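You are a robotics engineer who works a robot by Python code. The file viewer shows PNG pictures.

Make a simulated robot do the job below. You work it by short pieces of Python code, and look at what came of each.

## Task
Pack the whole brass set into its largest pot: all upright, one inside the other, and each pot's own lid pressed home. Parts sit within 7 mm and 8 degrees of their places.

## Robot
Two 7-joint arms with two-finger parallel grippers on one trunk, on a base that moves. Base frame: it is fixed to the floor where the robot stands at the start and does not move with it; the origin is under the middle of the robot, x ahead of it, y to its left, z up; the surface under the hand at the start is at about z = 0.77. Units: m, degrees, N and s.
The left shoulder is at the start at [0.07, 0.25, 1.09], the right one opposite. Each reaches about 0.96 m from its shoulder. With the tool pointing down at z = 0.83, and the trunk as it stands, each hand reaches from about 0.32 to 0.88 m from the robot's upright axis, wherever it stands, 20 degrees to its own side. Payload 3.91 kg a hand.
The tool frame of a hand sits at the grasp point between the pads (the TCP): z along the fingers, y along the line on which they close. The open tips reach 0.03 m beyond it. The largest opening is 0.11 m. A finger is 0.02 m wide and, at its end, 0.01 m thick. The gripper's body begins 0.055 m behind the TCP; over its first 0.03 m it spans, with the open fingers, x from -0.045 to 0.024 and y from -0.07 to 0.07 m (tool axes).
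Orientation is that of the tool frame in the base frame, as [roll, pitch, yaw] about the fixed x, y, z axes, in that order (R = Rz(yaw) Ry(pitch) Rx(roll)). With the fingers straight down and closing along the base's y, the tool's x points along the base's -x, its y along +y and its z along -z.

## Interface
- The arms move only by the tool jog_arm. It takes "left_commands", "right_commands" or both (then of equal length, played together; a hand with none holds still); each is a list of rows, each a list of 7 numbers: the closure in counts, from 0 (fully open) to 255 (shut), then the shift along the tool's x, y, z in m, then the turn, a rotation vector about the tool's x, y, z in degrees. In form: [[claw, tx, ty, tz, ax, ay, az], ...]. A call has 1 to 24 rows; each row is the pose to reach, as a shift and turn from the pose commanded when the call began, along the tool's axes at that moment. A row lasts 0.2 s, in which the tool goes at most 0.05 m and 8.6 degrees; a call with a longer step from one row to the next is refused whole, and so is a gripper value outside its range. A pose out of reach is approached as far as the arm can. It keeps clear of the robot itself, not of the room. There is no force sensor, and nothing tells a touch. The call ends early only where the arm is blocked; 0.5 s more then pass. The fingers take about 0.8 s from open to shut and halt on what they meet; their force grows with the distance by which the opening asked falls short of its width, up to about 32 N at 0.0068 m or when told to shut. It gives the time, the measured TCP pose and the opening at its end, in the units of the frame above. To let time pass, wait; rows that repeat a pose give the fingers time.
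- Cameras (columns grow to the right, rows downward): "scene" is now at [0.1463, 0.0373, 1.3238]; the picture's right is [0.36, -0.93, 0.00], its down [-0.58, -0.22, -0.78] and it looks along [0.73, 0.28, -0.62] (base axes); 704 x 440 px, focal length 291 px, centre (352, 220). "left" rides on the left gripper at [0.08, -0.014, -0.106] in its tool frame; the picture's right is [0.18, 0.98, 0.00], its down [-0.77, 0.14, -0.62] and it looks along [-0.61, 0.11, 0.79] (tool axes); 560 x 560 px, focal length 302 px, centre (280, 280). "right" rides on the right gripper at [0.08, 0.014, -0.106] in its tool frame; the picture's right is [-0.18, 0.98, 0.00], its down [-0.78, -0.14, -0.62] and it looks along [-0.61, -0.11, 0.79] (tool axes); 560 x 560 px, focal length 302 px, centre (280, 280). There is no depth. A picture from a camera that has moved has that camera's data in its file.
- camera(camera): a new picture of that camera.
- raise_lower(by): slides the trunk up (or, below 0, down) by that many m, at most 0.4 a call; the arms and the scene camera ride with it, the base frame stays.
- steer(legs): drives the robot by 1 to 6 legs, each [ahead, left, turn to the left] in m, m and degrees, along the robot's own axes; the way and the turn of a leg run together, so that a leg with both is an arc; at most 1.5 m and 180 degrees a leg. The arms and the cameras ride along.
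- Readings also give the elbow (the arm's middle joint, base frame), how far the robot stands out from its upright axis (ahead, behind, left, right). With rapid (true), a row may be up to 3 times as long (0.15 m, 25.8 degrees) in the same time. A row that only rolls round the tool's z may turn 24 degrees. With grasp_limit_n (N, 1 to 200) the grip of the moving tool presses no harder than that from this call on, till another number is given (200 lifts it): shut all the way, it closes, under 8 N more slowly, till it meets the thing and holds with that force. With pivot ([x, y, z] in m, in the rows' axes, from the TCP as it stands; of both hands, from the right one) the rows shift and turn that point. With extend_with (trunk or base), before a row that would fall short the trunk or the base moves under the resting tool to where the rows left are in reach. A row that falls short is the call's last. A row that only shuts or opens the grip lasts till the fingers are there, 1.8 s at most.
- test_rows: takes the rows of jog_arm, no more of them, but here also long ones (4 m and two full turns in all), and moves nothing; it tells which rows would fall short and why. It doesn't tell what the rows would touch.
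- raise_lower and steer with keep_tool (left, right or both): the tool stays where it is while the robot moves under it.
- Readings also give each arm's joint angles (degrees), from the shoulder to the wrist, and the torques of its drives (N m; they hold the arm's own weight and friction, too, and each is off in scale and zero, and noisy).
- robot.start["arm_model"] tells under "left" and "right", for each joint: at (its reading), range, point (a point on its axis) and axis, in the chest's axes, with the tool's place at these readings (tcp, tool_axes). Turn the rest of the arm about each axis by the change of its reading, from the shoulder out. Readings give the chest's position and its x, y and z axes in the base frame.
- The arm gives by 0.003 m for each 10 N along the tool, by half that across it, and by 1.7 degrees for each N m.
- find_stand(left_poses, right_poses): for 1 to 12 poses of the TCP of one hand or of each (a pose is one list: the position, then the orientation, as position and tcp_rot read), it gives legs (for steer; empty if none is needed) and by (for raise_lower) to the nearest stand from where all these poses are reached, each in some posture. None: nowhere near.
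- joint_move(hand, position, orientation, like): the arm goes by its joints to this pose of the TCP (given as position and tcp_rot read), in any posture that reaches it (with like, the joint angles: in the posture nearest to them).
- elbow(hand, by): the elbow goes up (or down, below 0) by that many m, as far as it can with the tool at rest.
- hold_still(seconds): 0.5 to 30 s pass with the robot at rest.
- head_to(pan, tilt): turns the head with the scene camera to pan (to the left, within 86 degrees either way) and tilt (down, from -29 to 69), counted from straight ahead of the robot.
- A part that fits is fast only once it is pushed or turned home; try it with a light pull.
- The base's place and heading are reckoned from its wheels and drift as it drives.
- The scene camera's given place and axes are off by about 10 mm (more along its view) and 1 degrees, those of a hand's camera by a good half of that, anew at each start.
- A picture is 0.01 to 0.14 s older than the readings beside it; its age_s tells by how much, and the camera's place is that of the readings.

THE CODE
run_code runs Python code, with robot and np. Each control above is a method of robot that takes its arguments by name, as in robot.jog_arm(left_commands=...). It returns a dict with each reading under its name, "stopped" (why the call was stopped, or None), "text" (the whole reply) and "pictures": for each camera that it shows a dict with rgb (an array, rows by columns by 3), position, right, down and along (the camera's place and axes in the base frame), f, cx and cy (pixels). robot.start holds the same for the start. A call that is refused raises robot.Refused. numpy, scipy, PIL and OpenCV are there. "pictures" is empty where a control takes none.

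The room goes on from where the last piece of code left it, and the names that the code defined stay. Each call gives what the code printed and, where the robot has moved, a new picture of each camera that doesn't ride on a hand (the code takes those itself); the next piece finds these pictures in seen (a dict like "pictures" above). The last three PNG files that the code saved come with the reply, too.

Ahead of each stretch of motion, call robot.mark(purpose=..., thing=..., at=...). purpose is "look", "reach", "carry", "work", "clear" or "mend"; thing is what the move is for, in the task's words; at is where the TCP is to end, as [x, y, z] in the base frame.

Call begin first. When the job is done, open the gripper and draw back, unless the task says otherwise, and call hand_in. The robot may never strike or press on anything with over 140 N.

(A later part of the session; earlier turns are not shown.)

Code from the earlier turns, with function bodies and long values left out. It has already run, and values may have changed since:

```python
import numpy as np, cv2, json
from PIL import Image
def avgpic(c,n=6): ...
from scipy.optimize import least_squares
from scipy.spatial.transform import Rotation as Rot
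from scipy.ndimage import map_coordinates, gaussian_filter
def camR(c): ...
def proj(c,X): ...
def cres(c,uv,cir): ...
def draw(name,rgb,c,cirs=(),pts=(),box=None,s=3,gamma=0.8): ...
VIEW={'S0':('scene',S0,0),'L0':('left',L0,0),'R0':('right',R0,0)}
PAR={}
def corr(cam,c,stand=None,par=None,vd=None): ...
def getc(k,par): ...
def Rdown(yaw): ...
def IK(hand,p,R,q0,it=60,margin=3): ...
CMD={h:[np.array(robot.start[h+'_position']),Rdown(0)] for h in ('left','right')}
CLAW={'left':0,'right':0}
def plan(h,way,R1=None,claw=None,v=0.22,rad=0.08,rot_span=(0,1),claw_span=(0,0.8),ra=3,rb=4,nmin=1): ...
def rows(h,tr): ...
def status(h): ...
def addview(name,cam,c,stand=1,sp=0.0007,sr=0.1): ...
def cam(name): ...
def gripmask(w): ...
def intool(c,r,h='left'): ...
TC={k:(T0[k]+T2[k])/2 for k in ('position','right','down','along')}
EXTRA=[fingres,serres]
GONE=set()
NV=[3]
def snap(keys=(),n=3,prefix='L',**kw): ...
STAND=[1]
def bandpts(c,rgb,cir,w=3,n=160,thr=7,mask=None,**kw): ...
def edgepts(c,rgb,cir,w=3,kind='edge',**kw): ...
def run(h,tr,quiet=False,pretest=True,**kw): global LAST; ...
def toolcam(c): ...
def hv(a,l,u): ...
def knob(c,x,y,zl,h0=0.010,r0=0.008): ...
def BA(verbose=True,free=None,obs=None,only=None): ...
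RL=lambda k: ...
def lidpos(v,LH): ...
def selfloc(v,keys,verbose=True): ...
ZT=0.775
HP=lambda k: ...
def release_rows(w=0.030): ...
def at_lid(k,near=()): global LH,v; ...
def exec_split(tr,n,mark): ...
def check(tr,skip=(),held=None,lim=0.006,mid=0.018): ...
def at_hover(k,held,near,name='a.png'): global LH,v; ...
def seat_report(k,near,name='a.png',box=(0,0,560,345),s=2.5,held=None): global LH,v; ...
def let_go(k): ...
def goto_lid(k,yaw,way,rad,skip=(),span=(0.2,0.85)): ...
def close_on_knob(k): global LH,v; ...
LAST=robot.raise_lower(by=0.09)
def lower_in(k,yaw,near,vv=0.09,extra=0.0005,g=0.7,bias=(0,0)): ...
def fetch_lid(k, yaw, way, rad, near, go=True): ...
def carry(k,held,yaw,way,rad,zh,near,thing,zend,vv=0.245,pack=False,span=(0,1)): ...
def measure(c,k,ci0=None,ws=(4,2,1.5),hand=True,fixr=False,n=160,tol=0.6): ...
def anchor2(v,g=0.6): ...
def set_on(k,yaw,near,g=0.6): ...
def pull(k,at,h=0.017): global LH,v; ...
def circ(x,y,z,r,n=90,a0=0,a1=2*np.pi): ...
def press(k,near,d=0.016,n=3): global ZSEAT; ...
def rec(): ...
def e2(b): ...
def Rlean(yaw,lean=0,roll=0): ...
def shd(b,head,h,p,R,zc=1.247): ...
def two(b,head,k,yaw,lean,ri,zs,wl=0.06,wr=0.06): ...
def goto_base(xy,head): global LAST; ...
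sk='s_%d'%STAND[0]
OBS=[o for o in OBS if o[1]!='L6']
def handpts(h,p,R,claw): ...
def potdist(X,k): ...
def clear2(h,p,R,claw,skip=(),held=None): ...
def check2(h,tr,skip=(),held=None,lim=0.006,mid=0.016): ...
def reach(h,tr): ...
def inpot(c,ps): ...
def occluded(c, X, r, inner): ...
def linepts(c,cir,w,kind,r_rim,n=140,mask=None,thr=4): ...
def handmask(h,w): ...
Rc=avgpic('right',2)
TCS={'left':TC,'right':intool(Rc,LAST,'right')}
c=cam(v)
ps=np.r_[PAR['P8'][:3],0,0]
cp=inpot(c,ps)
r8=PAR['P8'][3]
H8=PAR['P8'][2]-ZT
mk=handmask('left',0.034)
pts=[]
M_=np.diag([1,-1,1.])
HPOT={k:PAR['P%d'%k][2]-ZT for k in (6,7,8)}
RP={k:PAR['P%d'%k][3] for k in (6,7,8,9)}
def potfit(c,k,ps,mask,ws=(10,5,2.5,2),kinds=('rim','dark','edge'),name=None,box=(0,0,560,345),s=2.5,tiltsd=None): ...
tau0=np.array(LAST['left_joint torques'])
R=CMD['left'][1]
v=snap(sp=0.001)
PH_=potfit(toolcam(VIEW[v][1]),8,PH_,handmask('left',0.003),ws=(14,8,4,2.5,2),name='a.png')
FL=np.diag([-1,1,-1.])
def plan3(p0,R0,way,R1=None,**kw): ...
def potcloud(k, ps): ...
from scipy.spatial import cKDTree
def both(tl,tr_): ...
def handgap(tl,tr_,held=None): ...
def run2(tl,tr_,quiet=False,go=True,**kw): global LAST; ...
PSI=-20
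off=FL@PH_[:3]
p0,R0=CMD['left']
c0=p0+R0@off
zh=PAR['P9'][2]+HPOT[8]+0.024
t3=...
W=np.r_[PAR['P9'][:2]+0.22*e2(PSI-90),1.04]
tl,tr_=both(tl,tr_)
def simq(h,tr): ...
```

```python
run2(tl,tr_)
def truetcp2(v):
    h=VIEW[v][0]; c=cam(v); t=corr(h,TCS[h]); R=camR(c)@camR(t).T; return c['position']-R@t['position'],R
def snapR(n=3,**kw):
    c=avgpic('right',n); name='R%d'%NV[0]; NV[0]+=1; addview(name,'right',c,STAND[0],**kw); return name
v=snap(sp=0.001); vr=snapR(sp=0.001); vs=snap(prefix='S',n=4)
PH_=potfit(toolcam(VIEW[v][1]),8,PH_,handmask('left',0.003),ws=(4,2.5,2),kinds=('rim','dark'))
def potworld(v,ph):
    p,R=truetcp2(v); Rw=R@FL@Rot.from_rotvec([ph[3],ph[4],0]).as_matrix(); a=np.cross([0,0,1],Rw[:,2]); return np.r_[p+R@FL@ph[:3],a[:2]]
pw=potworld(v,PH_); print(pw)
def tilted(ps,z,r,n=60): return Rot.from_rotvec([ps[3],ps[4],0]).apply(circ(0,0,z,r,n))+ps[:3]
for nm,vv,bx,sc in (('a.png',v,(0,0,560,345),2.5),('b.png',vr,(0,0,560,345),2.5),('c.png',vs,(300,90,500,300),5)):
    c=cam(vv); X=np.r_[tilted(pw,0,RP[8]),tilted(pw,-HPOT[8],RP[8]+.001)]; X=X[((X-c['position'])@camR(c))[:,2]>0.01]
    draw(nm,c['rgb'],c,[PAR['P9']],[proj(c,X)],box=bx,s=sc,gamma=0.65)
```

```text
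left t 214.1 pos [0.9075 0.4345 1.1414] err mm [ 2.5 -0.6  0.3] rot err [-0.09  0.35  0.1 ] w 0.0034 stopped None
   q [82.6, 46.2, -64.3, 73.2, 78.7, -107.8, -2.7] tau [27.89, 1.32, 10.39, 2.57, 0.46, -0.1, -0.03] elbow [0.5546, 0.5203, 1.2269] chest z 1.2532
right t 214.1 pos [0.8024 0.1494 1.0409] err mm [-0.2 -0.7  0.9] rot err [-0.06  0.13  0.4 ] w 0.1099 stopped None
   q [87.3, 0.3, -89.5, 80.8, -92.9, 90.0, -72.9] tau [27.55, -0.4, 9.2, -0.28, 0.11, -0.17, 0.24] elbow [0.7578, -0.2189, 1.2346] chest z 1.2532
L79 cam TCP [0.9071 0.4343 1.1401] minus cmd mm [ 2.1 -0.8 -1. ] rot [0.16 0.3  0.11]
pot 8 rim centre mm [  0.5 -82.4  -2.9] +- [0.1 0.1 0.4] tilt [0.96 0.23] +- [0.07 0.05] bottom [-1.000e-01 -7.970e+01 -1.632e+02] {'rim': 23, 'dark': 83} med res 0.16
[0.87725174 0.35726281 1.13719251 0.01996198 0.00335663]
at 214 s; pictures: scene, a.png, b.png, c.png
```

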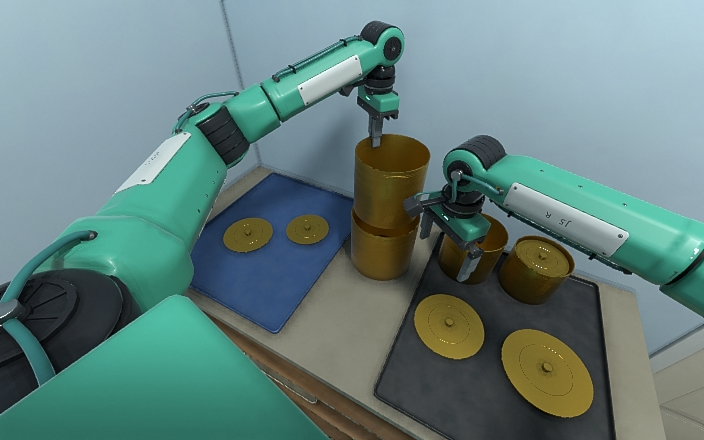

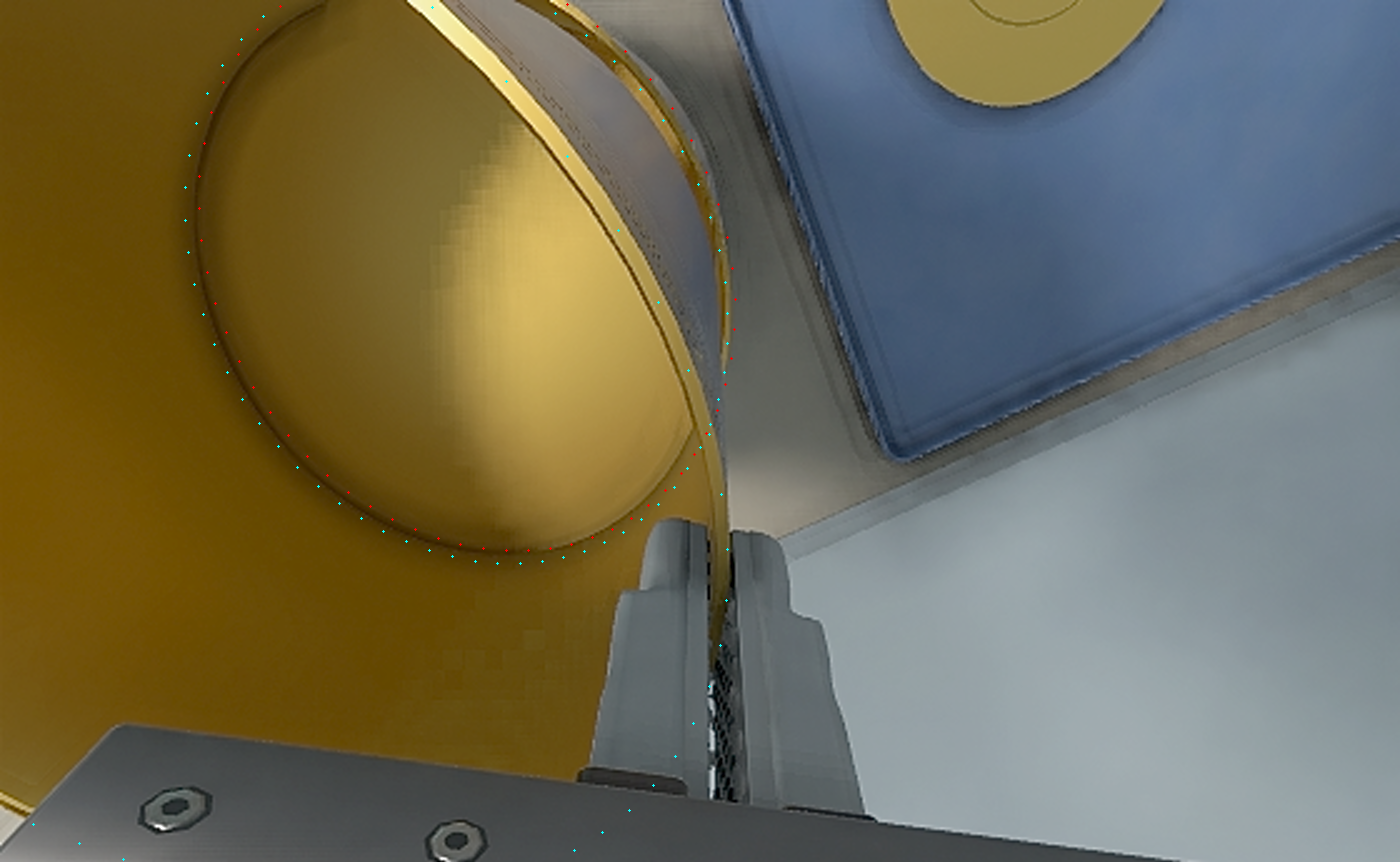

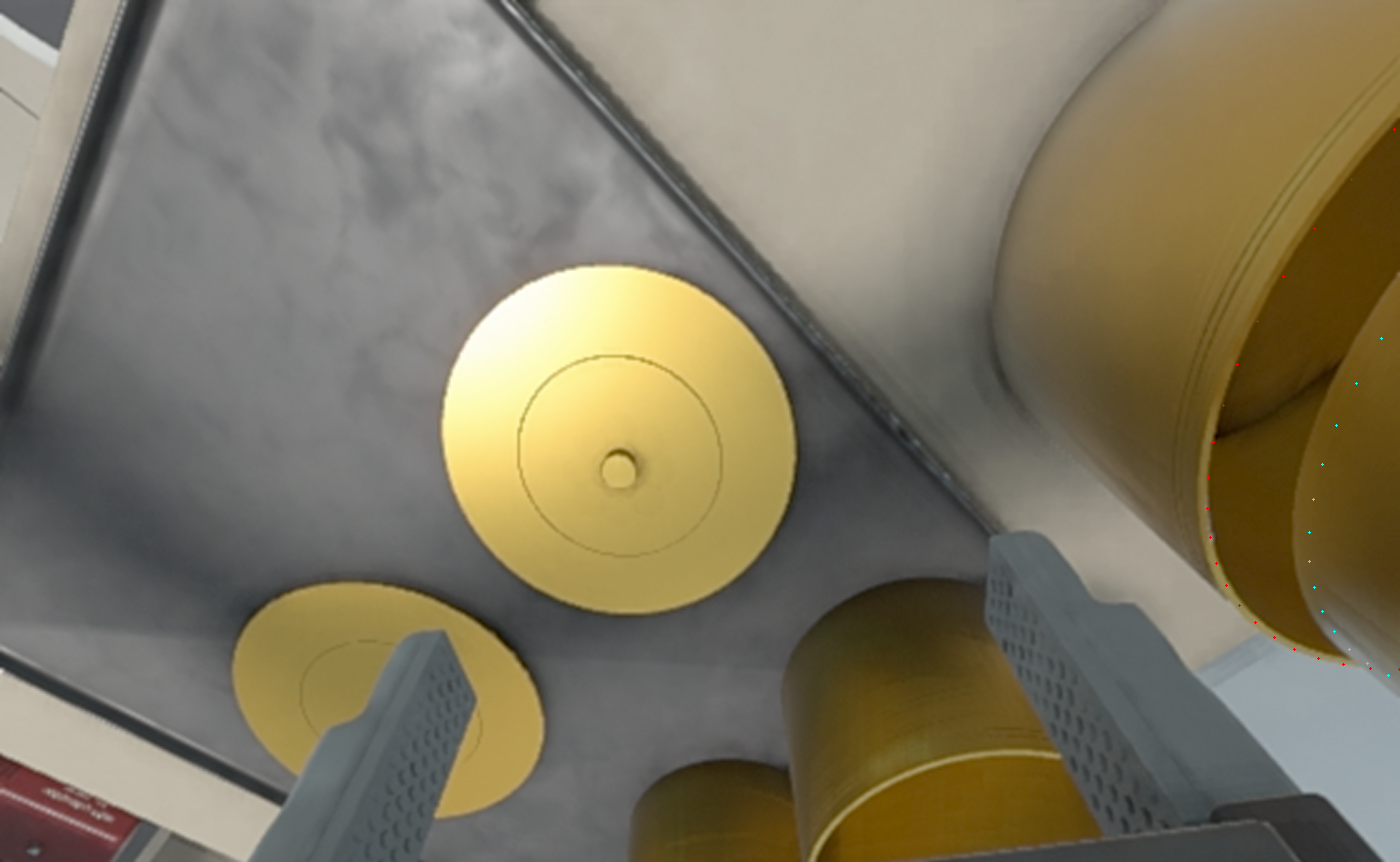

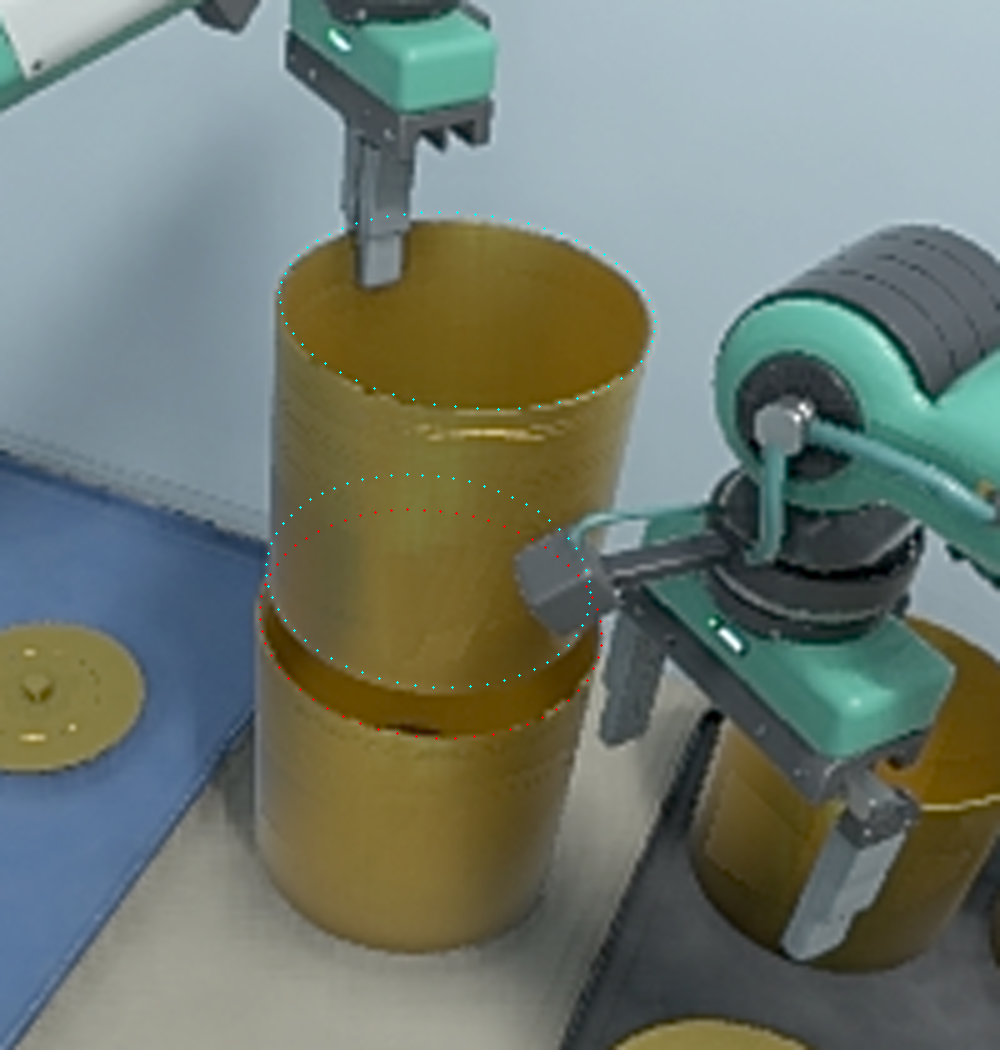

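```python
Rc=avgpic('right',8); im=Rc['rgb']
def crop(im,cx,cy,h=16,s=11):
    a=cv2.resize(((im[cy-h:cy+h,cx-h:cx+h]/255.)**0.7*255).astype(np.uint8),None,fx=s,fy=s,interpolation=cv2.INTER_CUBIC)
    for i in range(0,2*h,4):
        for j in range(0,2*h,4): cv2.circle(a,(int((i+.5)*s),int((j+.5)*s)),1,(255,0,0),-1)
    cv2.putText(a,'%d,%d'%(cx-h,cy-h),(8,22),0,0.6,(0,255,0),2); return a
C_=[(176,252),(188,280),(396,216),(394,246),(93,405),(172,396),(386,373),(485,362)]
Image.fromarray(np.vstack([np.hstack([crop(im,*p) for p in C_[:4]]),np.hstack([crop(im,*p) for p in C_[4:]])])).save('a.png')
t=corr('right',TCS['right']); a,zt,xs,zs,y1,y2=PAR['fing']; w=0.055
XF=np.array([(a,-w,zt),(-a,-w,zt),(a,w,zt),(-a,w,zt),(xs,-y2,zs),(xs,-y1,zs),(xs,y1,zs),(xs,y2,zs)]); print(proj(t,XF).round(1))
```

```text
[[177.1 251.2]
 [190.9 280.4]
 [394.9 214.5]
 [393.1 248.9]
 [ 94.4 404.3]
 [172.6 395.5]
 [386.3 371.5]
 [484.3 360.4]]
at 214 s; pictures: a.png
```

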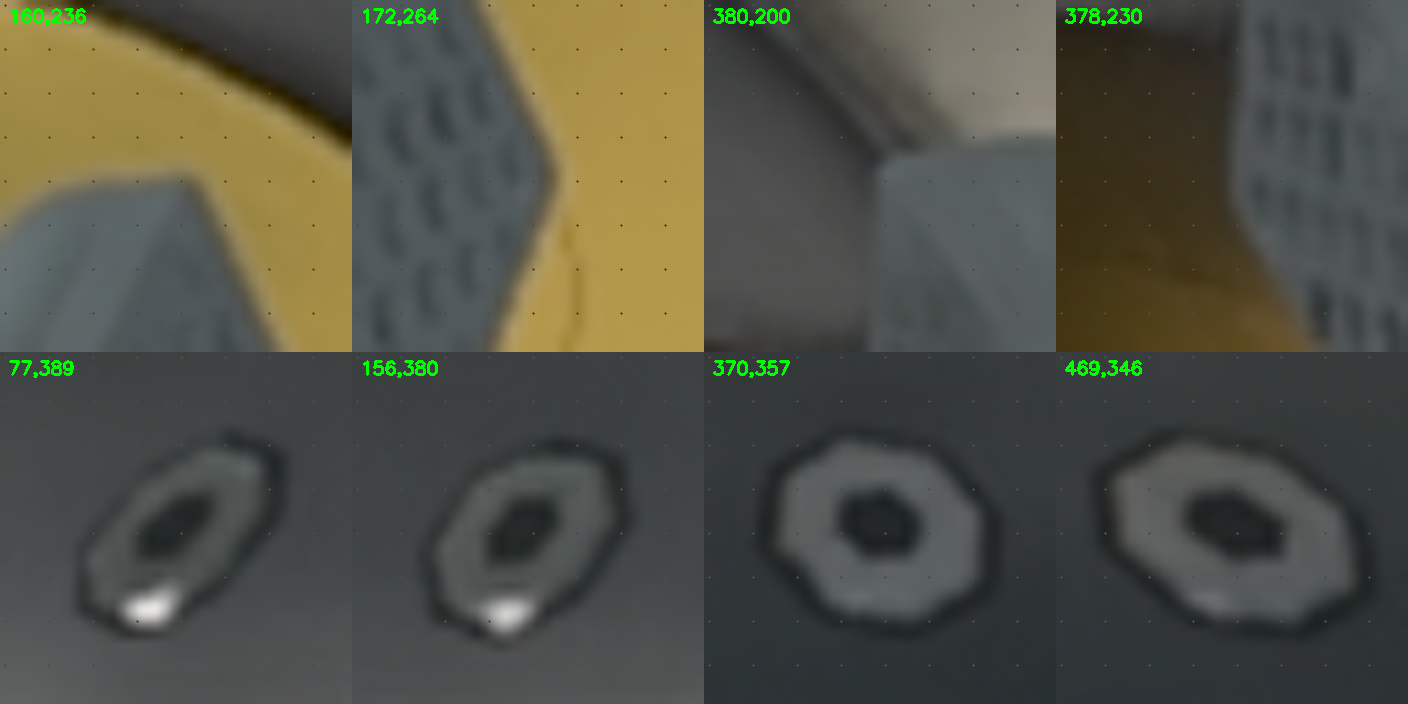

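```python
UR=np.array([(177.4,251.2),(190.4,279.7),(395.3,213.9),(393.1,248.0),(92.5,404.5),(171.0,395.7),(385.4,372.2),(484.8,361.2)])
def fingresR(par):
    a,zt,xs,zs,y1,y2=par['fing']; w=0.055
    X=np.array([(a,-w,zt),(-a,-w,zt),(a,w,zt),(-a,w,zt),(xs,-y2,zs),(xs,-y1,zs),(xs,y1,zs),(xs,y2,zs)])
    return (proj(corr('right',TCS['right'],par=par),X)-UR).ravel()/0.4
fingresR.dep=['c_right','fing']; EXTRA.append(fingresR)
def collect2(v,keys,ws=(4,2,1.5),nmin=15,lim=0.008,mask=None,fixr=True):
    global OBS
    c=cam(v); h=VIEW[v][0]
    m=None if h=='scene' else handmask(h,LAST[h+'_width'])
    if mask is not None: m=mask if m is None else m|mask
    for k in keys:
        ci0=np.array(getc(k,PAR)); kw=dict(thr=8) if k[0]=='L' else dict(kind='band',thr=4 if h=='scene' else 5)
        ci=ci0.copy(); uv=np.zeros((0,2))
        vis=lambda ci: (((circ(*ci)-c['position'])@camR(c))[:,2]>0.01).all()
        try:
            for w in ws:
                uv=edgepts(c,c['rgb'],ci,w,n=200,mask=m,**kw)
                if len(uv)<8: break
                so=least_squares(lambda p: np.r_[cres(c,uv,(*p,ci0[2],ci0[3])),(p-ci0[:2])/0.01],ci[:2],loss='cauchy',f_scale=0.4,x_scale=0.001); ci[:2]=so.x
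            if len(uv)>=8: e=cres(c,uv,ci); uv=uv[np.abs(e)<0.7]; e=e[np.abs(e)<0.7]
        except Exception as ex: uv=np.zeros((0,2))
        good=len(uv)>=nmin and np.abs(ci-ci0).max()<lim
        if len(uv)>=8: print(v,k,np.round((ci-ci0)[:2]*1000,1),len(uv),np.sqrt((e**2).mean()).round(2),'' if good else 'SKIP')
        OBS=[o for o in OBS if not(o[0]==v and o[1]==k)]
        if good: OBS.append((v,k,uv))
def potmask(c,ps,k,dil=3):
    X=np.r_[tilted(ps,0,RP[k]+.0015,120),tilted(ps,-HPOT[k],RP[k]+.0015,120)]; X=X[((X-c['position'])@camR(c))[:,2]>0.005]
    m=np.zeros(c['rgb'].shape[:2],np.uint8); cv2.fillConvexPoly(m,cv2.convexHull(np.clip(proj(c,X),-3000,3000).round().astype(np.int32)),1); return m.astype(bool)
PH_=np.r_[0.0013,-0.0828,-0.0077,np.radians([0.21,0.06])]
PH2=potfit(toolcam(VIEW[v][1]),8,PH_,handmask('left',0.003),ws=(2.5,2))
pw=potworld(v,PH_)
collect2(vr,['L8','L9','P7','P9'],ws=(6,3,1.5),mask=potmask(cam(vr),pw,8)); collect2(v,['P9','L6'],ws=(3,2,1.5),mask=potmask(cam(v),pw,8)); collect2(vs,['L6','L7','L8','L9','P6','P9'],ws=(2,1.5),mask=potmask(cam(vs),pw,8))
BA(only=['c_right','c_left',sk,'P9','P7','L6','v_'+v,'v_'+vr,'v_'+vs]); print(np.round(fingresR(PAR)*0.4,1))
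pw=potworld(v,PH_); print('rim centre off mm',np.round((pw[:2]-PAR['P9'][:2])*1000,1),'bottom off mm',np.round((tilted(pw,-HPOT[8],0,1)[0]-PAR['P9'][:3])*1000,1),'tilt',np.degrees(pw[3:]).round(2))
for h,vv in (('left',v),('right',vr)):
    p,R=truetcp2(vv); print(h,'true-cmd mm',np.round((p-CMD[h][0])*1000,1),np.degrees(Rot.from_matrix(R@CMD[h][1].T).as_rotvec()).round(2))
for nm,vv,bx,sc in (('a.png',v,(150,0,350,200),5),('b.png',vr,(360,0,560,300),4),('c.png',vs,(330,120,450,290),7)):
    c=cam(vv); X=np.r_[tilted(pw,0,RP[8]),tilted(pw,-HPOT[8],RP[8]+.001)]; X=X[((X-c['position'])@camR(c))[:,2]>0.01]
    draw(nm,c['rgb'],c,[PAR['P9']],[proj(c,X)],box=bx,s=sc,gamma=0.65)
```

```text
pot 8 rim centre mm [  1.2 -82.8  -7.5] +- [0.1 0.1 0.2] tilt [0.22 0.06] +- [0.04 0.03] bottom [   1.1  -82.2 -167.9] {'rim': 25, 'dark': 67, 'edge': 23} med res 0.09
R80 L8 [-2.6 -1.5] 200 0.34 
R80 L9 [-2.4 -0.6] 141 0.2 
R80 P9 [-2.2 -0.8] 42 0.12 
L79 P9 [-0.3 -1.7] 15 0.24 
L79 L6 [-0.3 -3.1] 67 0.14 
S81 L6 [-0.3 -1.1] 200 0.14 
S81 L7 [-0.9 -0.6] 200 0.14 
S81 L8 [-0.7 -0.5] 200 0.17 
S81 L9 [-0.9 -0.4] 200 0.18 
S81 P6 [-2.5 -0. ] 133 0.19 
S81 P9 [-3.  -1.5] 77 0.32 
c_left [-0.0017  0.0046  0.0091 -0.0051 -0.0028 -0.0017] +- [0.1 0.3 0.3 0.6 0.5 0.4]
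c_right [-0.0021 -0.005   0.0012 -0.0044 -0.0048  0.0057] +- [0.2 0.3 0.3 1.3 1.2 0.9]
L6 [0.7881 0.6024] +- [0.6 0.5]
P7 [1.0323 0.16   0.9174 0.076 ] +- [0.5 0.4 0.4 0.1]
P9 [0.8778 0.3571 0.9487 0.0912] +- [0.4 0.4 0.5 0.1]
s_4 [-0.0006 -0.0005  0.0026] +- [0.7 1.  1.1]
v_L79 [-0.0003  0.0006  0.0004  0.0012 -0.0005 -0.0014] +- [0.6 0.6 0.9 1.5 1.5 1.5]
v_R80 [ 0.0008  0.0005 -0.0007  0.0004 -0.0014 -0.0004] +- [0.6 0.6 0.4 1.2 1.4 1.3]
v_S81 [ 0.0003 -0.      0.0005 -0.0002  0.0003 -0.0001] +- [0.6 0.6 0.5 1.  1.1 1. ]
bad fits [('S81', 'P9', 0.46)]
[-0.6 -0.4  0.3  0.2 -0.1 -0.   0.3  0.2  0.1  0.1  0.   0.2  0.2 -0.1
 -0.2 -0.1]
rim centre off mm [0.4 1.4] bottom off mm [-0.3  2.7 23.6] tilt [0.45 0.26]
left true-cmd mm [ 0.2  1.7 -0.6] [0.23 0.27 0.18]
right true-cmd mm [-1.8  1.3  0.4] [-0.13  0.33  0.58]
at 214 s; pictures: a.png, b.png, c.png
```

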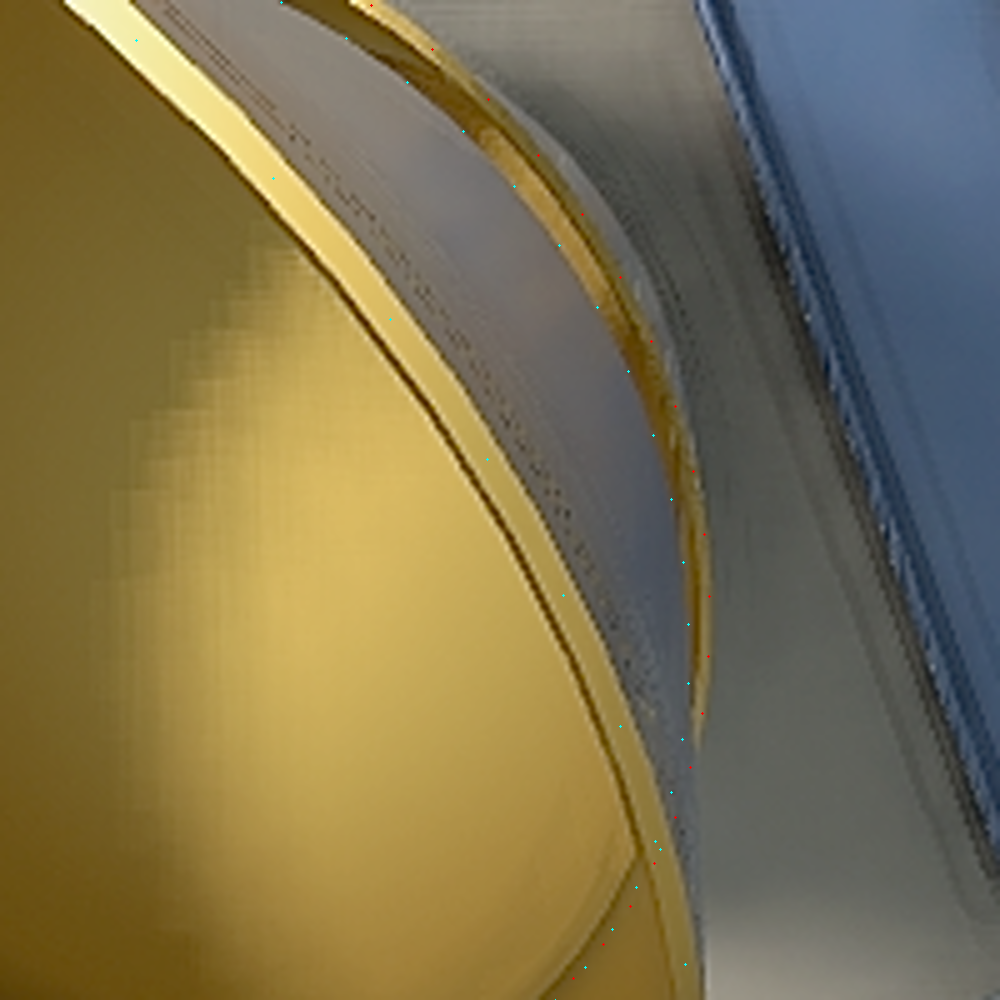

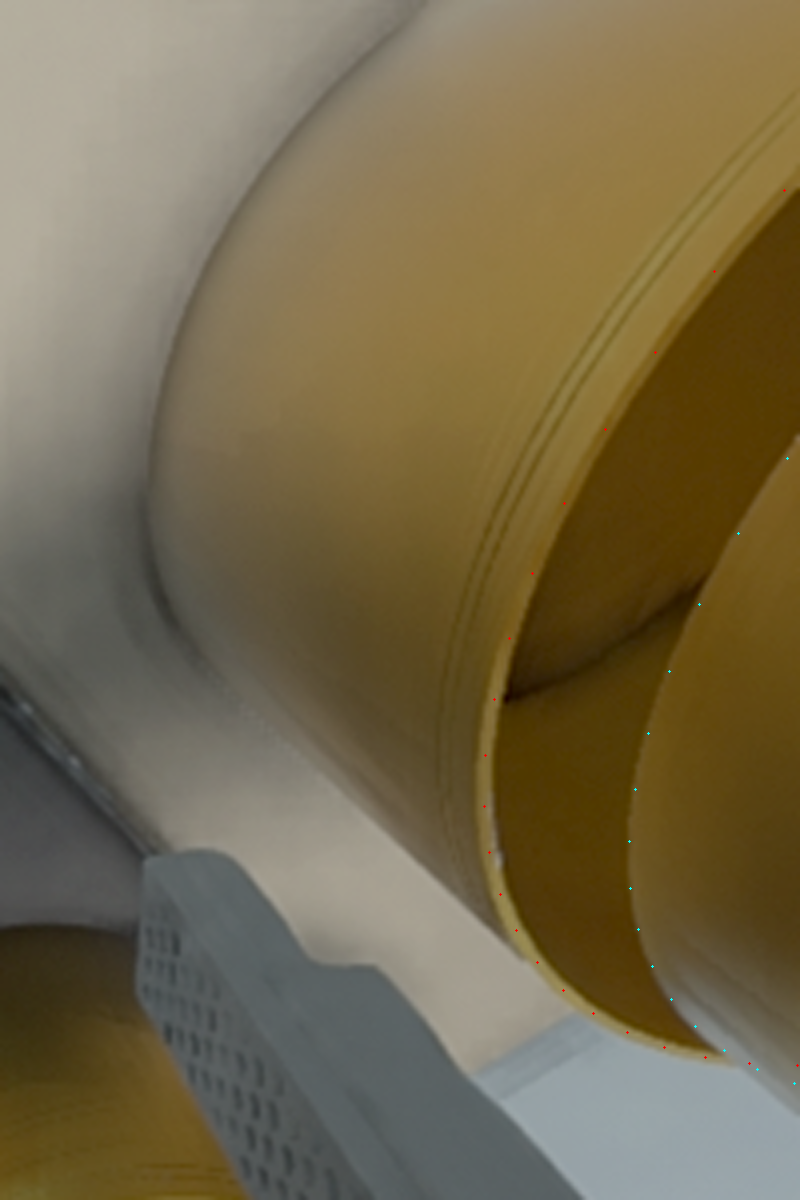

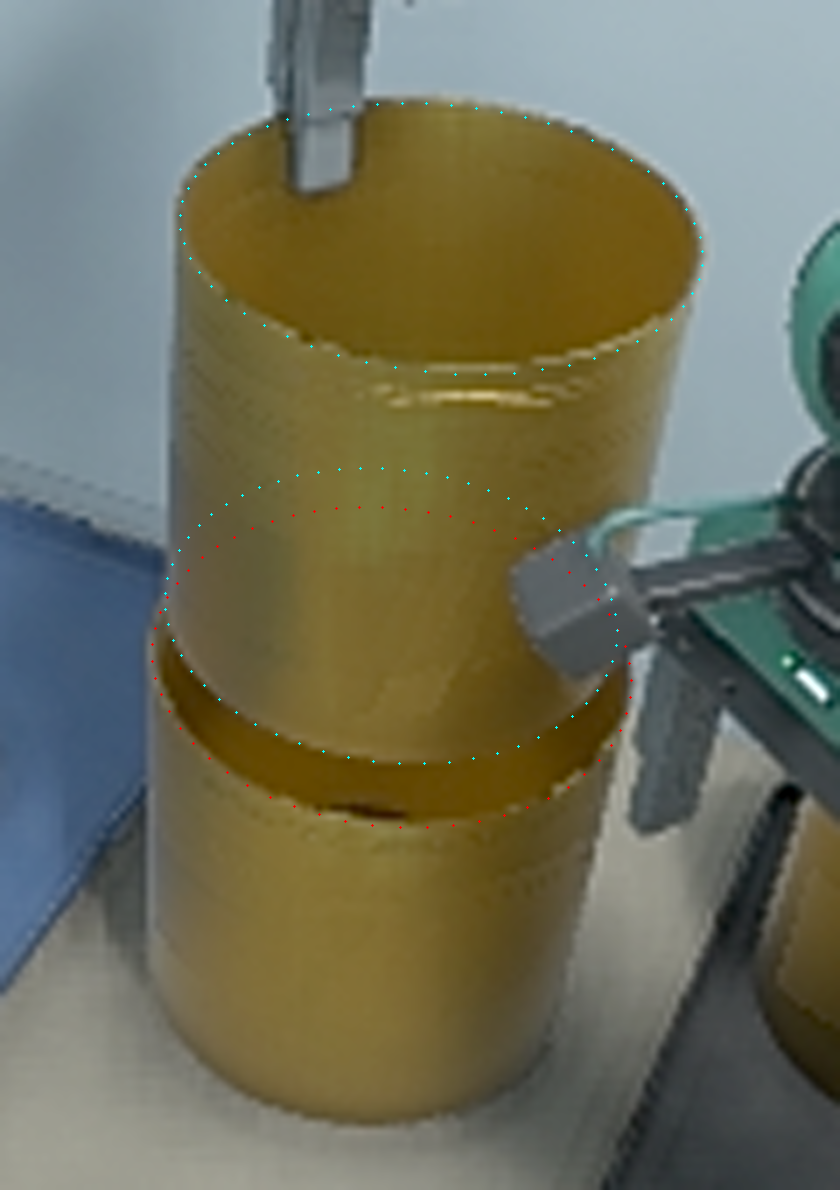

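```python
def anchorH(h,vv,g=0.7):
    p,R=truetcp2(vv); e=Rot.from_matrix(R@CMD[h][1].T).as_rotvec(); d=p-CMD[h][0]
    print(h,'anchor mm',np.round(d*1000,1),'rot',np.degrees(e).round(2)); CMD[h][0]=CMD[h][0]+np.r_[g,g,0.9]*d; CMD[h][1]=Rot.from_rotvec([0,0,e[2]]).as_matrix()@CMD[h][1]
    return e
eL=anchorH('left',v,0.8); eR=anchorH('right',vr,0.8)
Rl=Rot.from_rotvec([-pw[3],-pw[4],0]).as_matrix()@Rdown(PSI)
zt_=PAR['P9'][2]+0.034; offw=Rdown(PSI)@FL@PH_[:3]
tL=np.r_[PAR['P9'][:2]-offw[:2],zt_]; p0=CMD['left'][0]
tl=plan('left',[np.r_[tL[:2],p0[2]-0.012],tL],Rl,v=0.1,rad=0.006,ra=4,rb=4,rot_span=(0,0.08))
check2('left',tl,held=potcloud(8,PH_),lim=0.002)
Rr=Rot.from_rotvec([-eR[0],-eR[1],0]).as_matrix()@Rdown(PSI); er=e2(PSI-90)
tR=np.r_[PAR['P9'][:2]+(RP[8]-0.0019-0.005+0.055)*er,zt_]
t1=plan('right',[np.r_[PAR['P9'][:2]+0.12*er,1.04],tR],Rr,v=0.14,rad=0.03,ra=3,rb=4)
for delay in (len(tl)-4,len(tl)-3,len(tl)-2):
    tr_=[(CLAW['right'],*CMD['right'])]*delay+t1; a_,b_=both(tl,tr_)
    gs=[]
    for (cl,pl,Rl_),(cr,pr,Rr_) in zip(a_,b_):
        PAR['_']=np.r_[pl+offw,RP[8]]; gs.append(min(potdist(X,'_') for X in handpts('right',pr,Rr_,cr).values())); PAR.pop('_')
    print(delay,len(a_),np.round(np.array(gs[delay:])*1000))
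handgap(a_,b_); check2('right',tr_,lim=0.002)
```

```text
left anchor mm [ 0.2  1.7 -0.6] rot [0.23 0.27 0.18]
right anchor mm [-1.8  1.3  0.4] rot [-0.13  0.33  0.58]
left least clearance (0.0039, 'finger', 'P9') at row 12 of 12 ; in transit None
8 17 [65. 56. 43. 35. 30. 14.  8.  6.  5.]
9 18 [69. 60. 45. 35. 30. 14.  8.  6.  5.]
10 19 [72. 61. 45. 35. 30. 14.  8.  6.  5.]
least gap between the hands 0.08 at row 16
right least clearance (0.0134, 'finger', 'P9') at row 19 of 19 ; in transit (0.0574, 'finger', 'P9')
at 214 s; pictures: none, as the robot has not moved
```

```python
tr_=[(CLAW['right'],*CMD['right'])]*8+t1
run2(tl,tr_)
v=snap(sp=0.001); vr=snapR(sp=0.001); vs=snap(prefix='S',n=4)
PH_=potfit(toolcam(VIEW[v][1]),8,PH_,handmask('left',0.003),ws=(2.5,2),kinds=('rim','dark'))
pw=potworld(v,np.r_[0.0013,-0.0828,-0.0077,np.radians([0.21,0.06])])
for nm,vv,bx,sc in (('a.png',v,(0,0,560,345),2.5),('b.png',vr,(0,0,560,400),2.5),('c.png',vs,(310,100,490,290),5)):
    c=cam(vv); X=tilted(pw,0,RP[8]); X=X[((X-c['position'])@camR(c))[:,2]>0.01]
    draw(nm,c['rgb'],c,[PAR['P9']],[proj(c,X)],box=bx,s=sc,gamma=0.65)
```

```text
left t 217.9 pos [0.9065 0.4344 0.9817] err mm [ 1.6 -0.9 -1. ] rot err [-0.15  0.37 -0.4 ] w 0.0034 stopped None
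   q [69.5, 46.8, -66.6, 73.4, 74.7, -93.4, -4.0] tau [27.11, 4.56, 10.63, 3.41, 0.41, -0.07, -0.02] elbow [0.5431, 0.5178, 1.158] chest z 1.2537
right t 217.9 pos [0.834  0.2338 0.9823] err mm [ 1.2  0.4 -0.4] rot err [-0.01  0.07 -0.4 ] w 0.1099 stopped None
   q [83.2, -14.2, -92.7, 55.7, -95.2, 85.2, -82.4] tau [27.63, -2.33, 7.33, -0.91, 0.08, -0.28, 0.1] elbow [0.7274, -0.1259, 1.2052] chest z 1.2537
L82 cam TCP [0.9047 0.4351 0.9826] minus cmd mm [-0.2 -0.2 -0.1] rot [ 0.05  0.46 -0.5 ]
pot 8 rim centre mm [  1.2 -82.9  -8.4] +- [0.1 0.1 0.5] tilt [0.22 0.22] +- [0.09 0.05] bottom [   0.6  -82.3 -168.8] {'rim': 25, 'dark': 68} med res 0.12
at 218 s; pictures: scene, a.png, b.png, c.png
```

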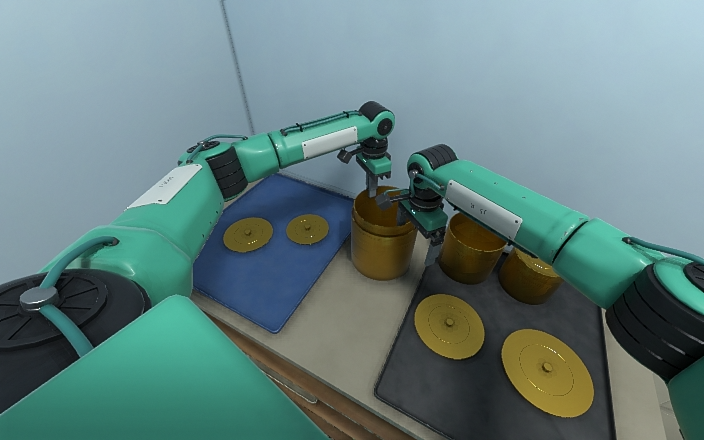

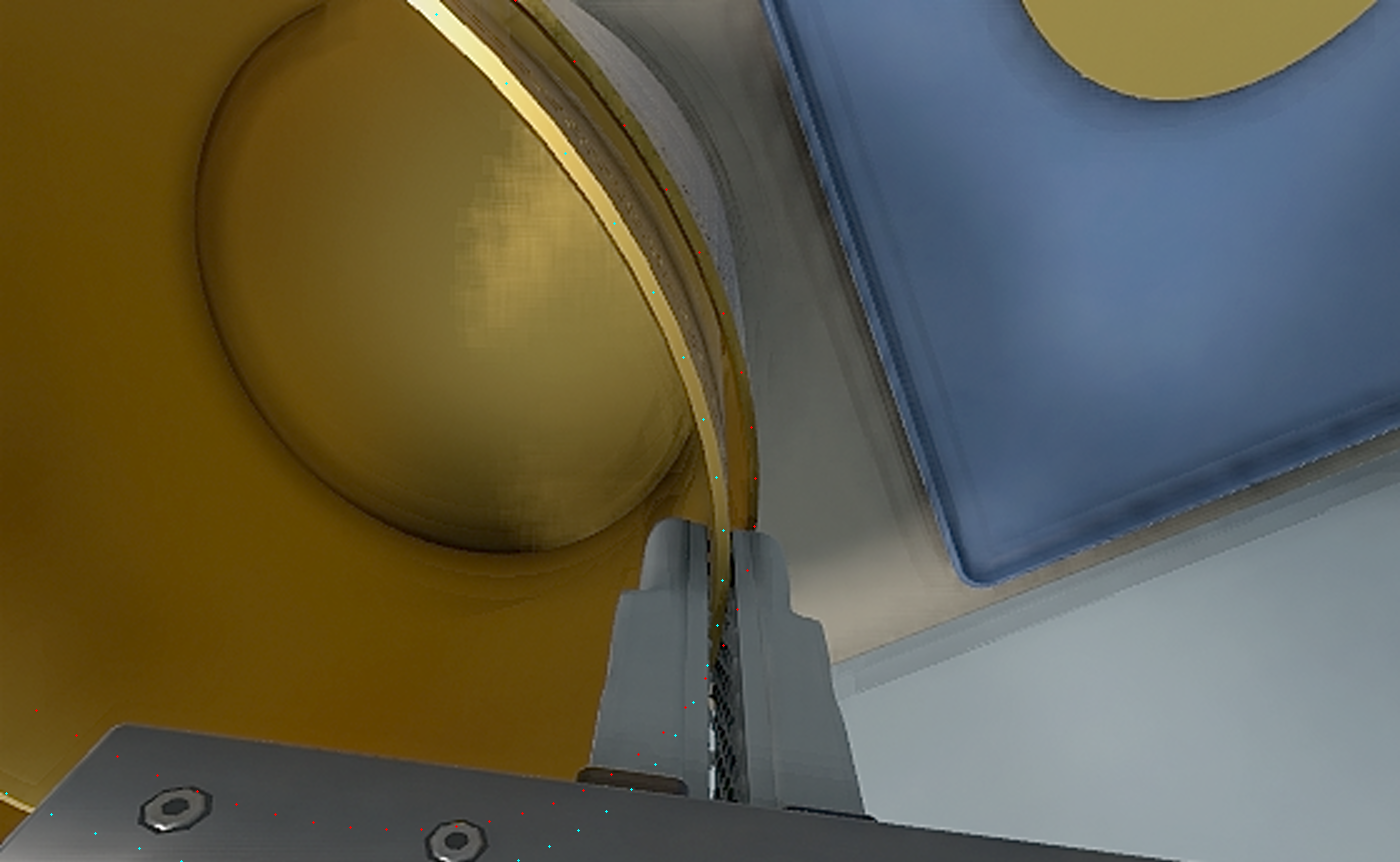

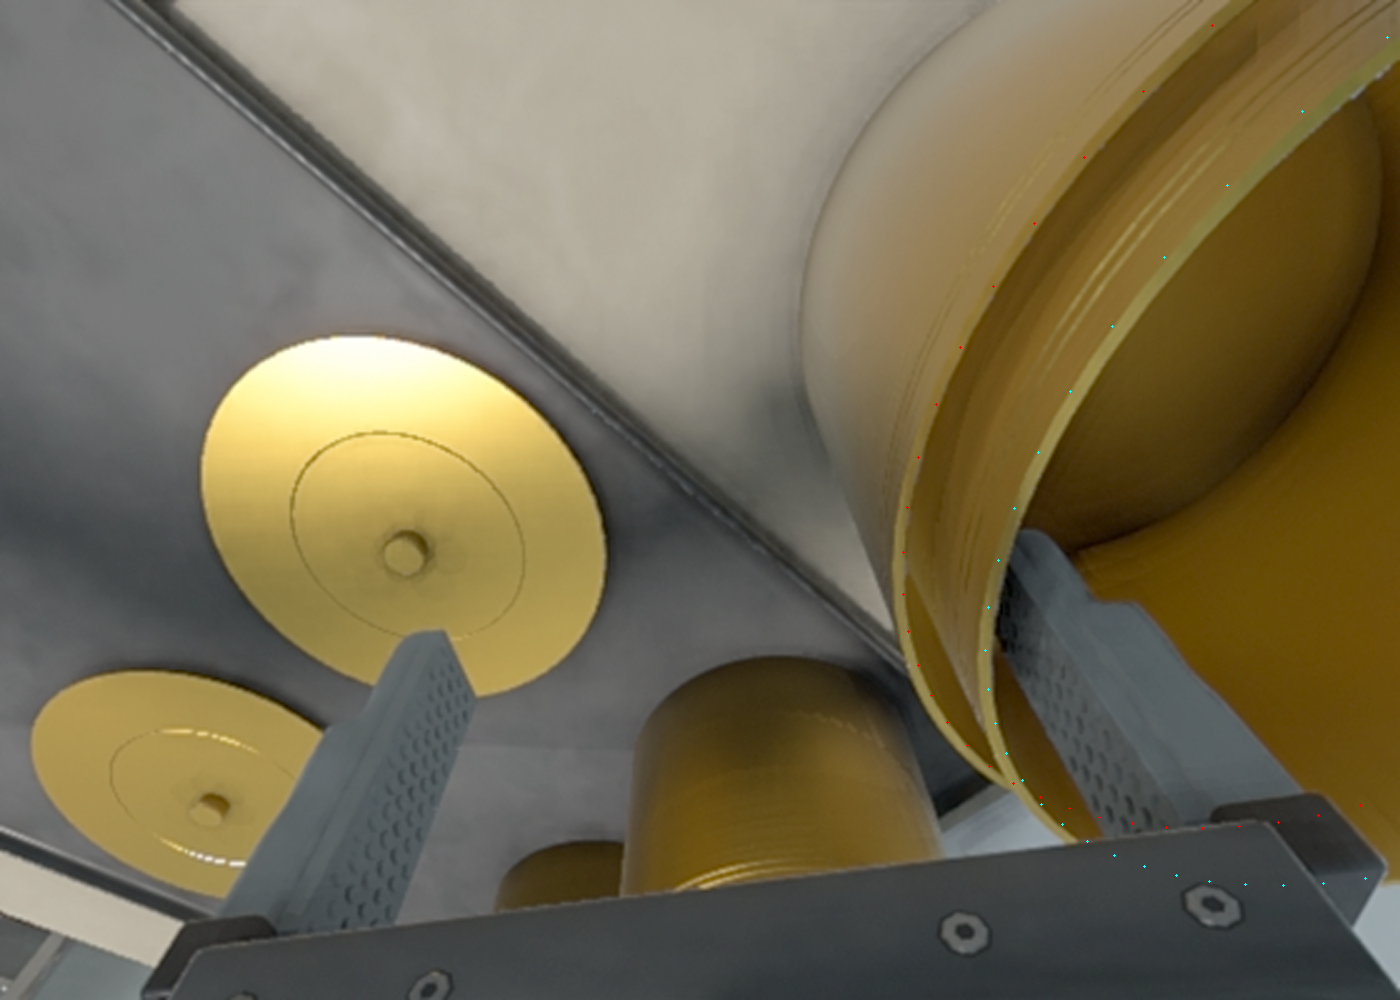

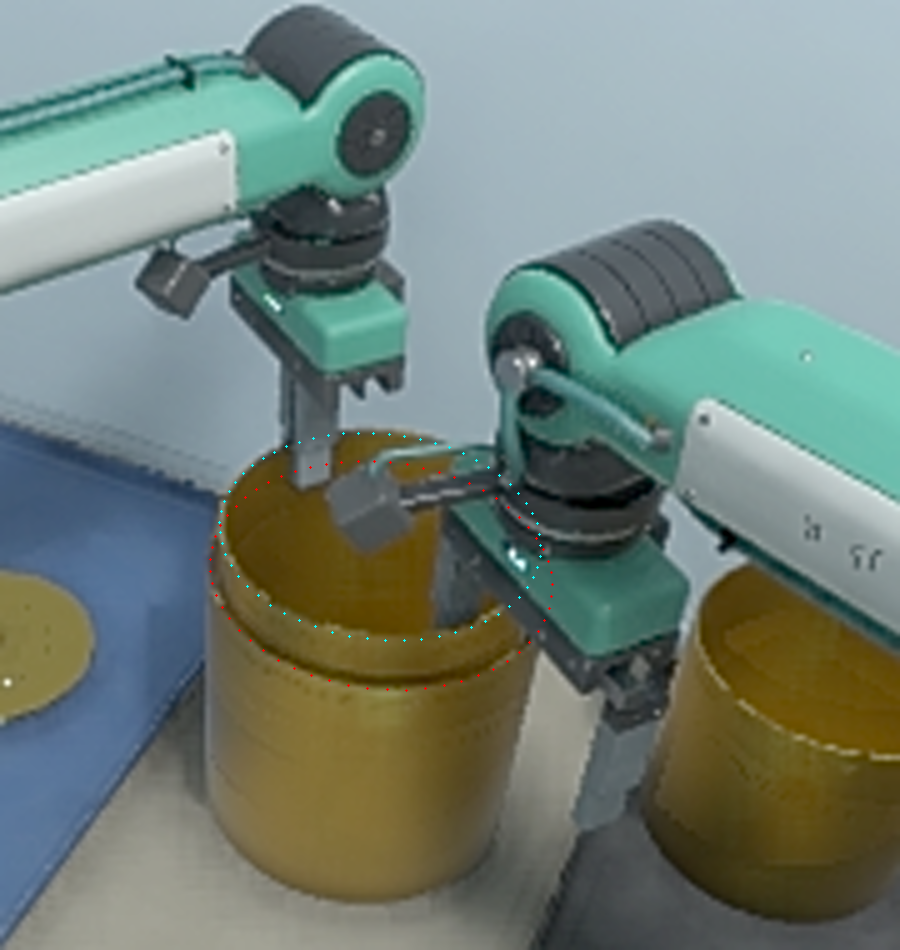

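```python
def toolcam2(h,c):
    t=corr(h,TCS[h]); o=dict(t)
    for k in ('position','right','down','along'): o[k]=FL@t[k]
    o['rgb']=c['rgb']; return o
def rimfit(c,ci0,mask,ws=(6,3,1.5),zsd=0.0005,thr=4):
    ci=np.array(ci0,float)
    for w in ws:
        uv=bandpts(c,c['rgb'],ci,w,n=300,thr=thr,mask=mask)
        if len(uv)<6: return ci,uv,np.full(3,9.)
        so=least_squares(lambda p: np.r_[cres(c,uv,(*p,ci[3])),(p[2]-ci0[2])/zsd*0.3,(p[:2]-ci0[:2])/0.01*0.3],ci[:3],loss='cauchy',f_scale=0.4,x_scale=0.001); ci[:3]=so.x
    return ci,uv[np.abs(so.fun[:len(uv)])<0.8],np.sqrt(np.diag(np.linalg.inv(so.jac.T@so.jac)))*0.3
def hf(d,psi=None): return np.round(Rot.from_euler('z',-(PSI if psi is None else psi),degrees=True).apply(np.r_[d[:2],0])[:2]*1000,1)
def look2(k,guess,outer=('P9',),marks={'left':['L6'],'right':['L8','L9']},show=True,zsd=0.001,new=True):
    # both hand cameras: own place from the landmarks, then the held pot's rim
    global v,vr
    if new: v=snap(sp=0.001); vr=snapR(sp=0.001)
    out={}; UV={}
    for h,vv in (('left',v),('right',vr)):
        c=cam(vv); pm=potmask(c,np.r_[guess[:3],0,0],k) if guess[2]>PAR['P9'][2] else None
        if pm is not None and guess[2]<PAR['P9'][2]+0.05:
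            pm=np.zeros((560,560),np.uint8); X=circ(*guess[:3],RP[k]+0.003,120); X=X[((X-c['position'])@camR(c))[:,2]>0.005]; cv2.fillConvexPoly(pm,cv2.convexHull(np.clip(proj(c,X),-3000,3000).round().astype(np.int32)),1); pm=pm.astype(bool)
        collect2(vv,list(outer)+marks[h],ws=(5,2.5,1.5),mask=pm); BA(free=['v_'+vv],obs=[o for o in OBS if o[0]==vv] or [OBS[0]],verbose=False)
        c=cam(vv); ci,uv,sd=rimfit(c,np.r_[guess[:3],RP[k]],handmask(h,LAST[h+'_width']),zsd=zsd); p,R=truetcp2(vv); ih=FL@R.T@(ci[:3]-p); w=LAST[h+'_width']
        out[h]=ci; UV[h]=uv
        print(h,'sees rim centre minus P9 (ahead,left) mm',hf(ci-PAR['P9']),'z',ci[2].round(4),'n',len(uv),'sd',np.round(sd*1000,1),'| in hand',np.round(ih*1000,1),'pad gap mm',round((RP[k]-0.0019+w/2-abs(ih[1]))*1000,1),'| true-cmd',hf(p-CMD[h][0]),round((p-CMD[h][0])[2]*1000,1))
    cl,cr=cam(v),cam(vr); g=np.array(guess[:3])
    so=least_squares(lambda p: np.r_[cres(cl,UV['left'],(*p,RP[k])) if len(UV['left']) else [],cres(cr,UV['right'],(*p,RP[k])) if len(UV['right']) else [],(p-g)/0.01*0.3],g,loss='cauchy',f_scale=0.4,x_scale=0.001)
    print('joint: rim centre minus P9',hf(so.x-PAR['P9'][:3]),'z',so.x[2].round(4),'med res',np.median(np.abs(so.fun)).round(2))
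    if show:
        ims=[draw(None,cam(vv)['rgb'],cam(vv),[],[UV[h]]+[o[2] for o in OBS if o[0]==vv],box=bx,s=2.4,gamma=0.65) for h,vv,bx in (('left',v,(90,0,420,345)),('right',vr,(230,0,560,345)))]
        Image.fromarray(np.hstack(ims)).save('a.png')
    return so.x
PH_=np.r_[0.0013,-0.0828,-0.0077,np.radians([0.21,0.06])]
cen=look2(8,pw[:3],new=False); print('pot by the left hand',hf(potworld(v,PH_)-np.r_[PAR['P9'][:2],0,0,0]),potworld(v,PH_)[2].round(4),np.degrees(potworld(v,PH_)[3:]).round(2))
```

```text
L82 P9 [-1.6  0.1] 17 0.1 
L82 L6 [-1.5  0.2] 50 0.1 
left sees rim centre minus P9 (ahead,left) mm [-1.5  1.2] z 0.9759 n 37 sd [0.1 0.1 0.7] | in hand [  1.1 -82.8  -7.4] pad gap mm 0.5 | true-cmd [-0.9  1.3] 0.0
R83 P9 [ 0.3 -1. ] 46 0.15 
R83 L8 [-0.1 -1.3] 157 0.35 
R83 L9 [-0.1 -2.5] 93 0.31 
right sees rim centre minus P9 (ahead,left) mm [-2.1  1.1] z 0.9774 n 32 sd [0.4 0.1 0.7] | in hand [ -3.1 130.6  -3.8] pad gap mm 6.0 | true-cmd [0.5 2.1] -1.4
joint: rim centre minus P9 [-1.7  1.2] z 0.9768 med res 0.1
pot by the left hand [-1.4  1.2] 0.9756 [-0.19  0.17]
at 218 s; pictures: a.png
```

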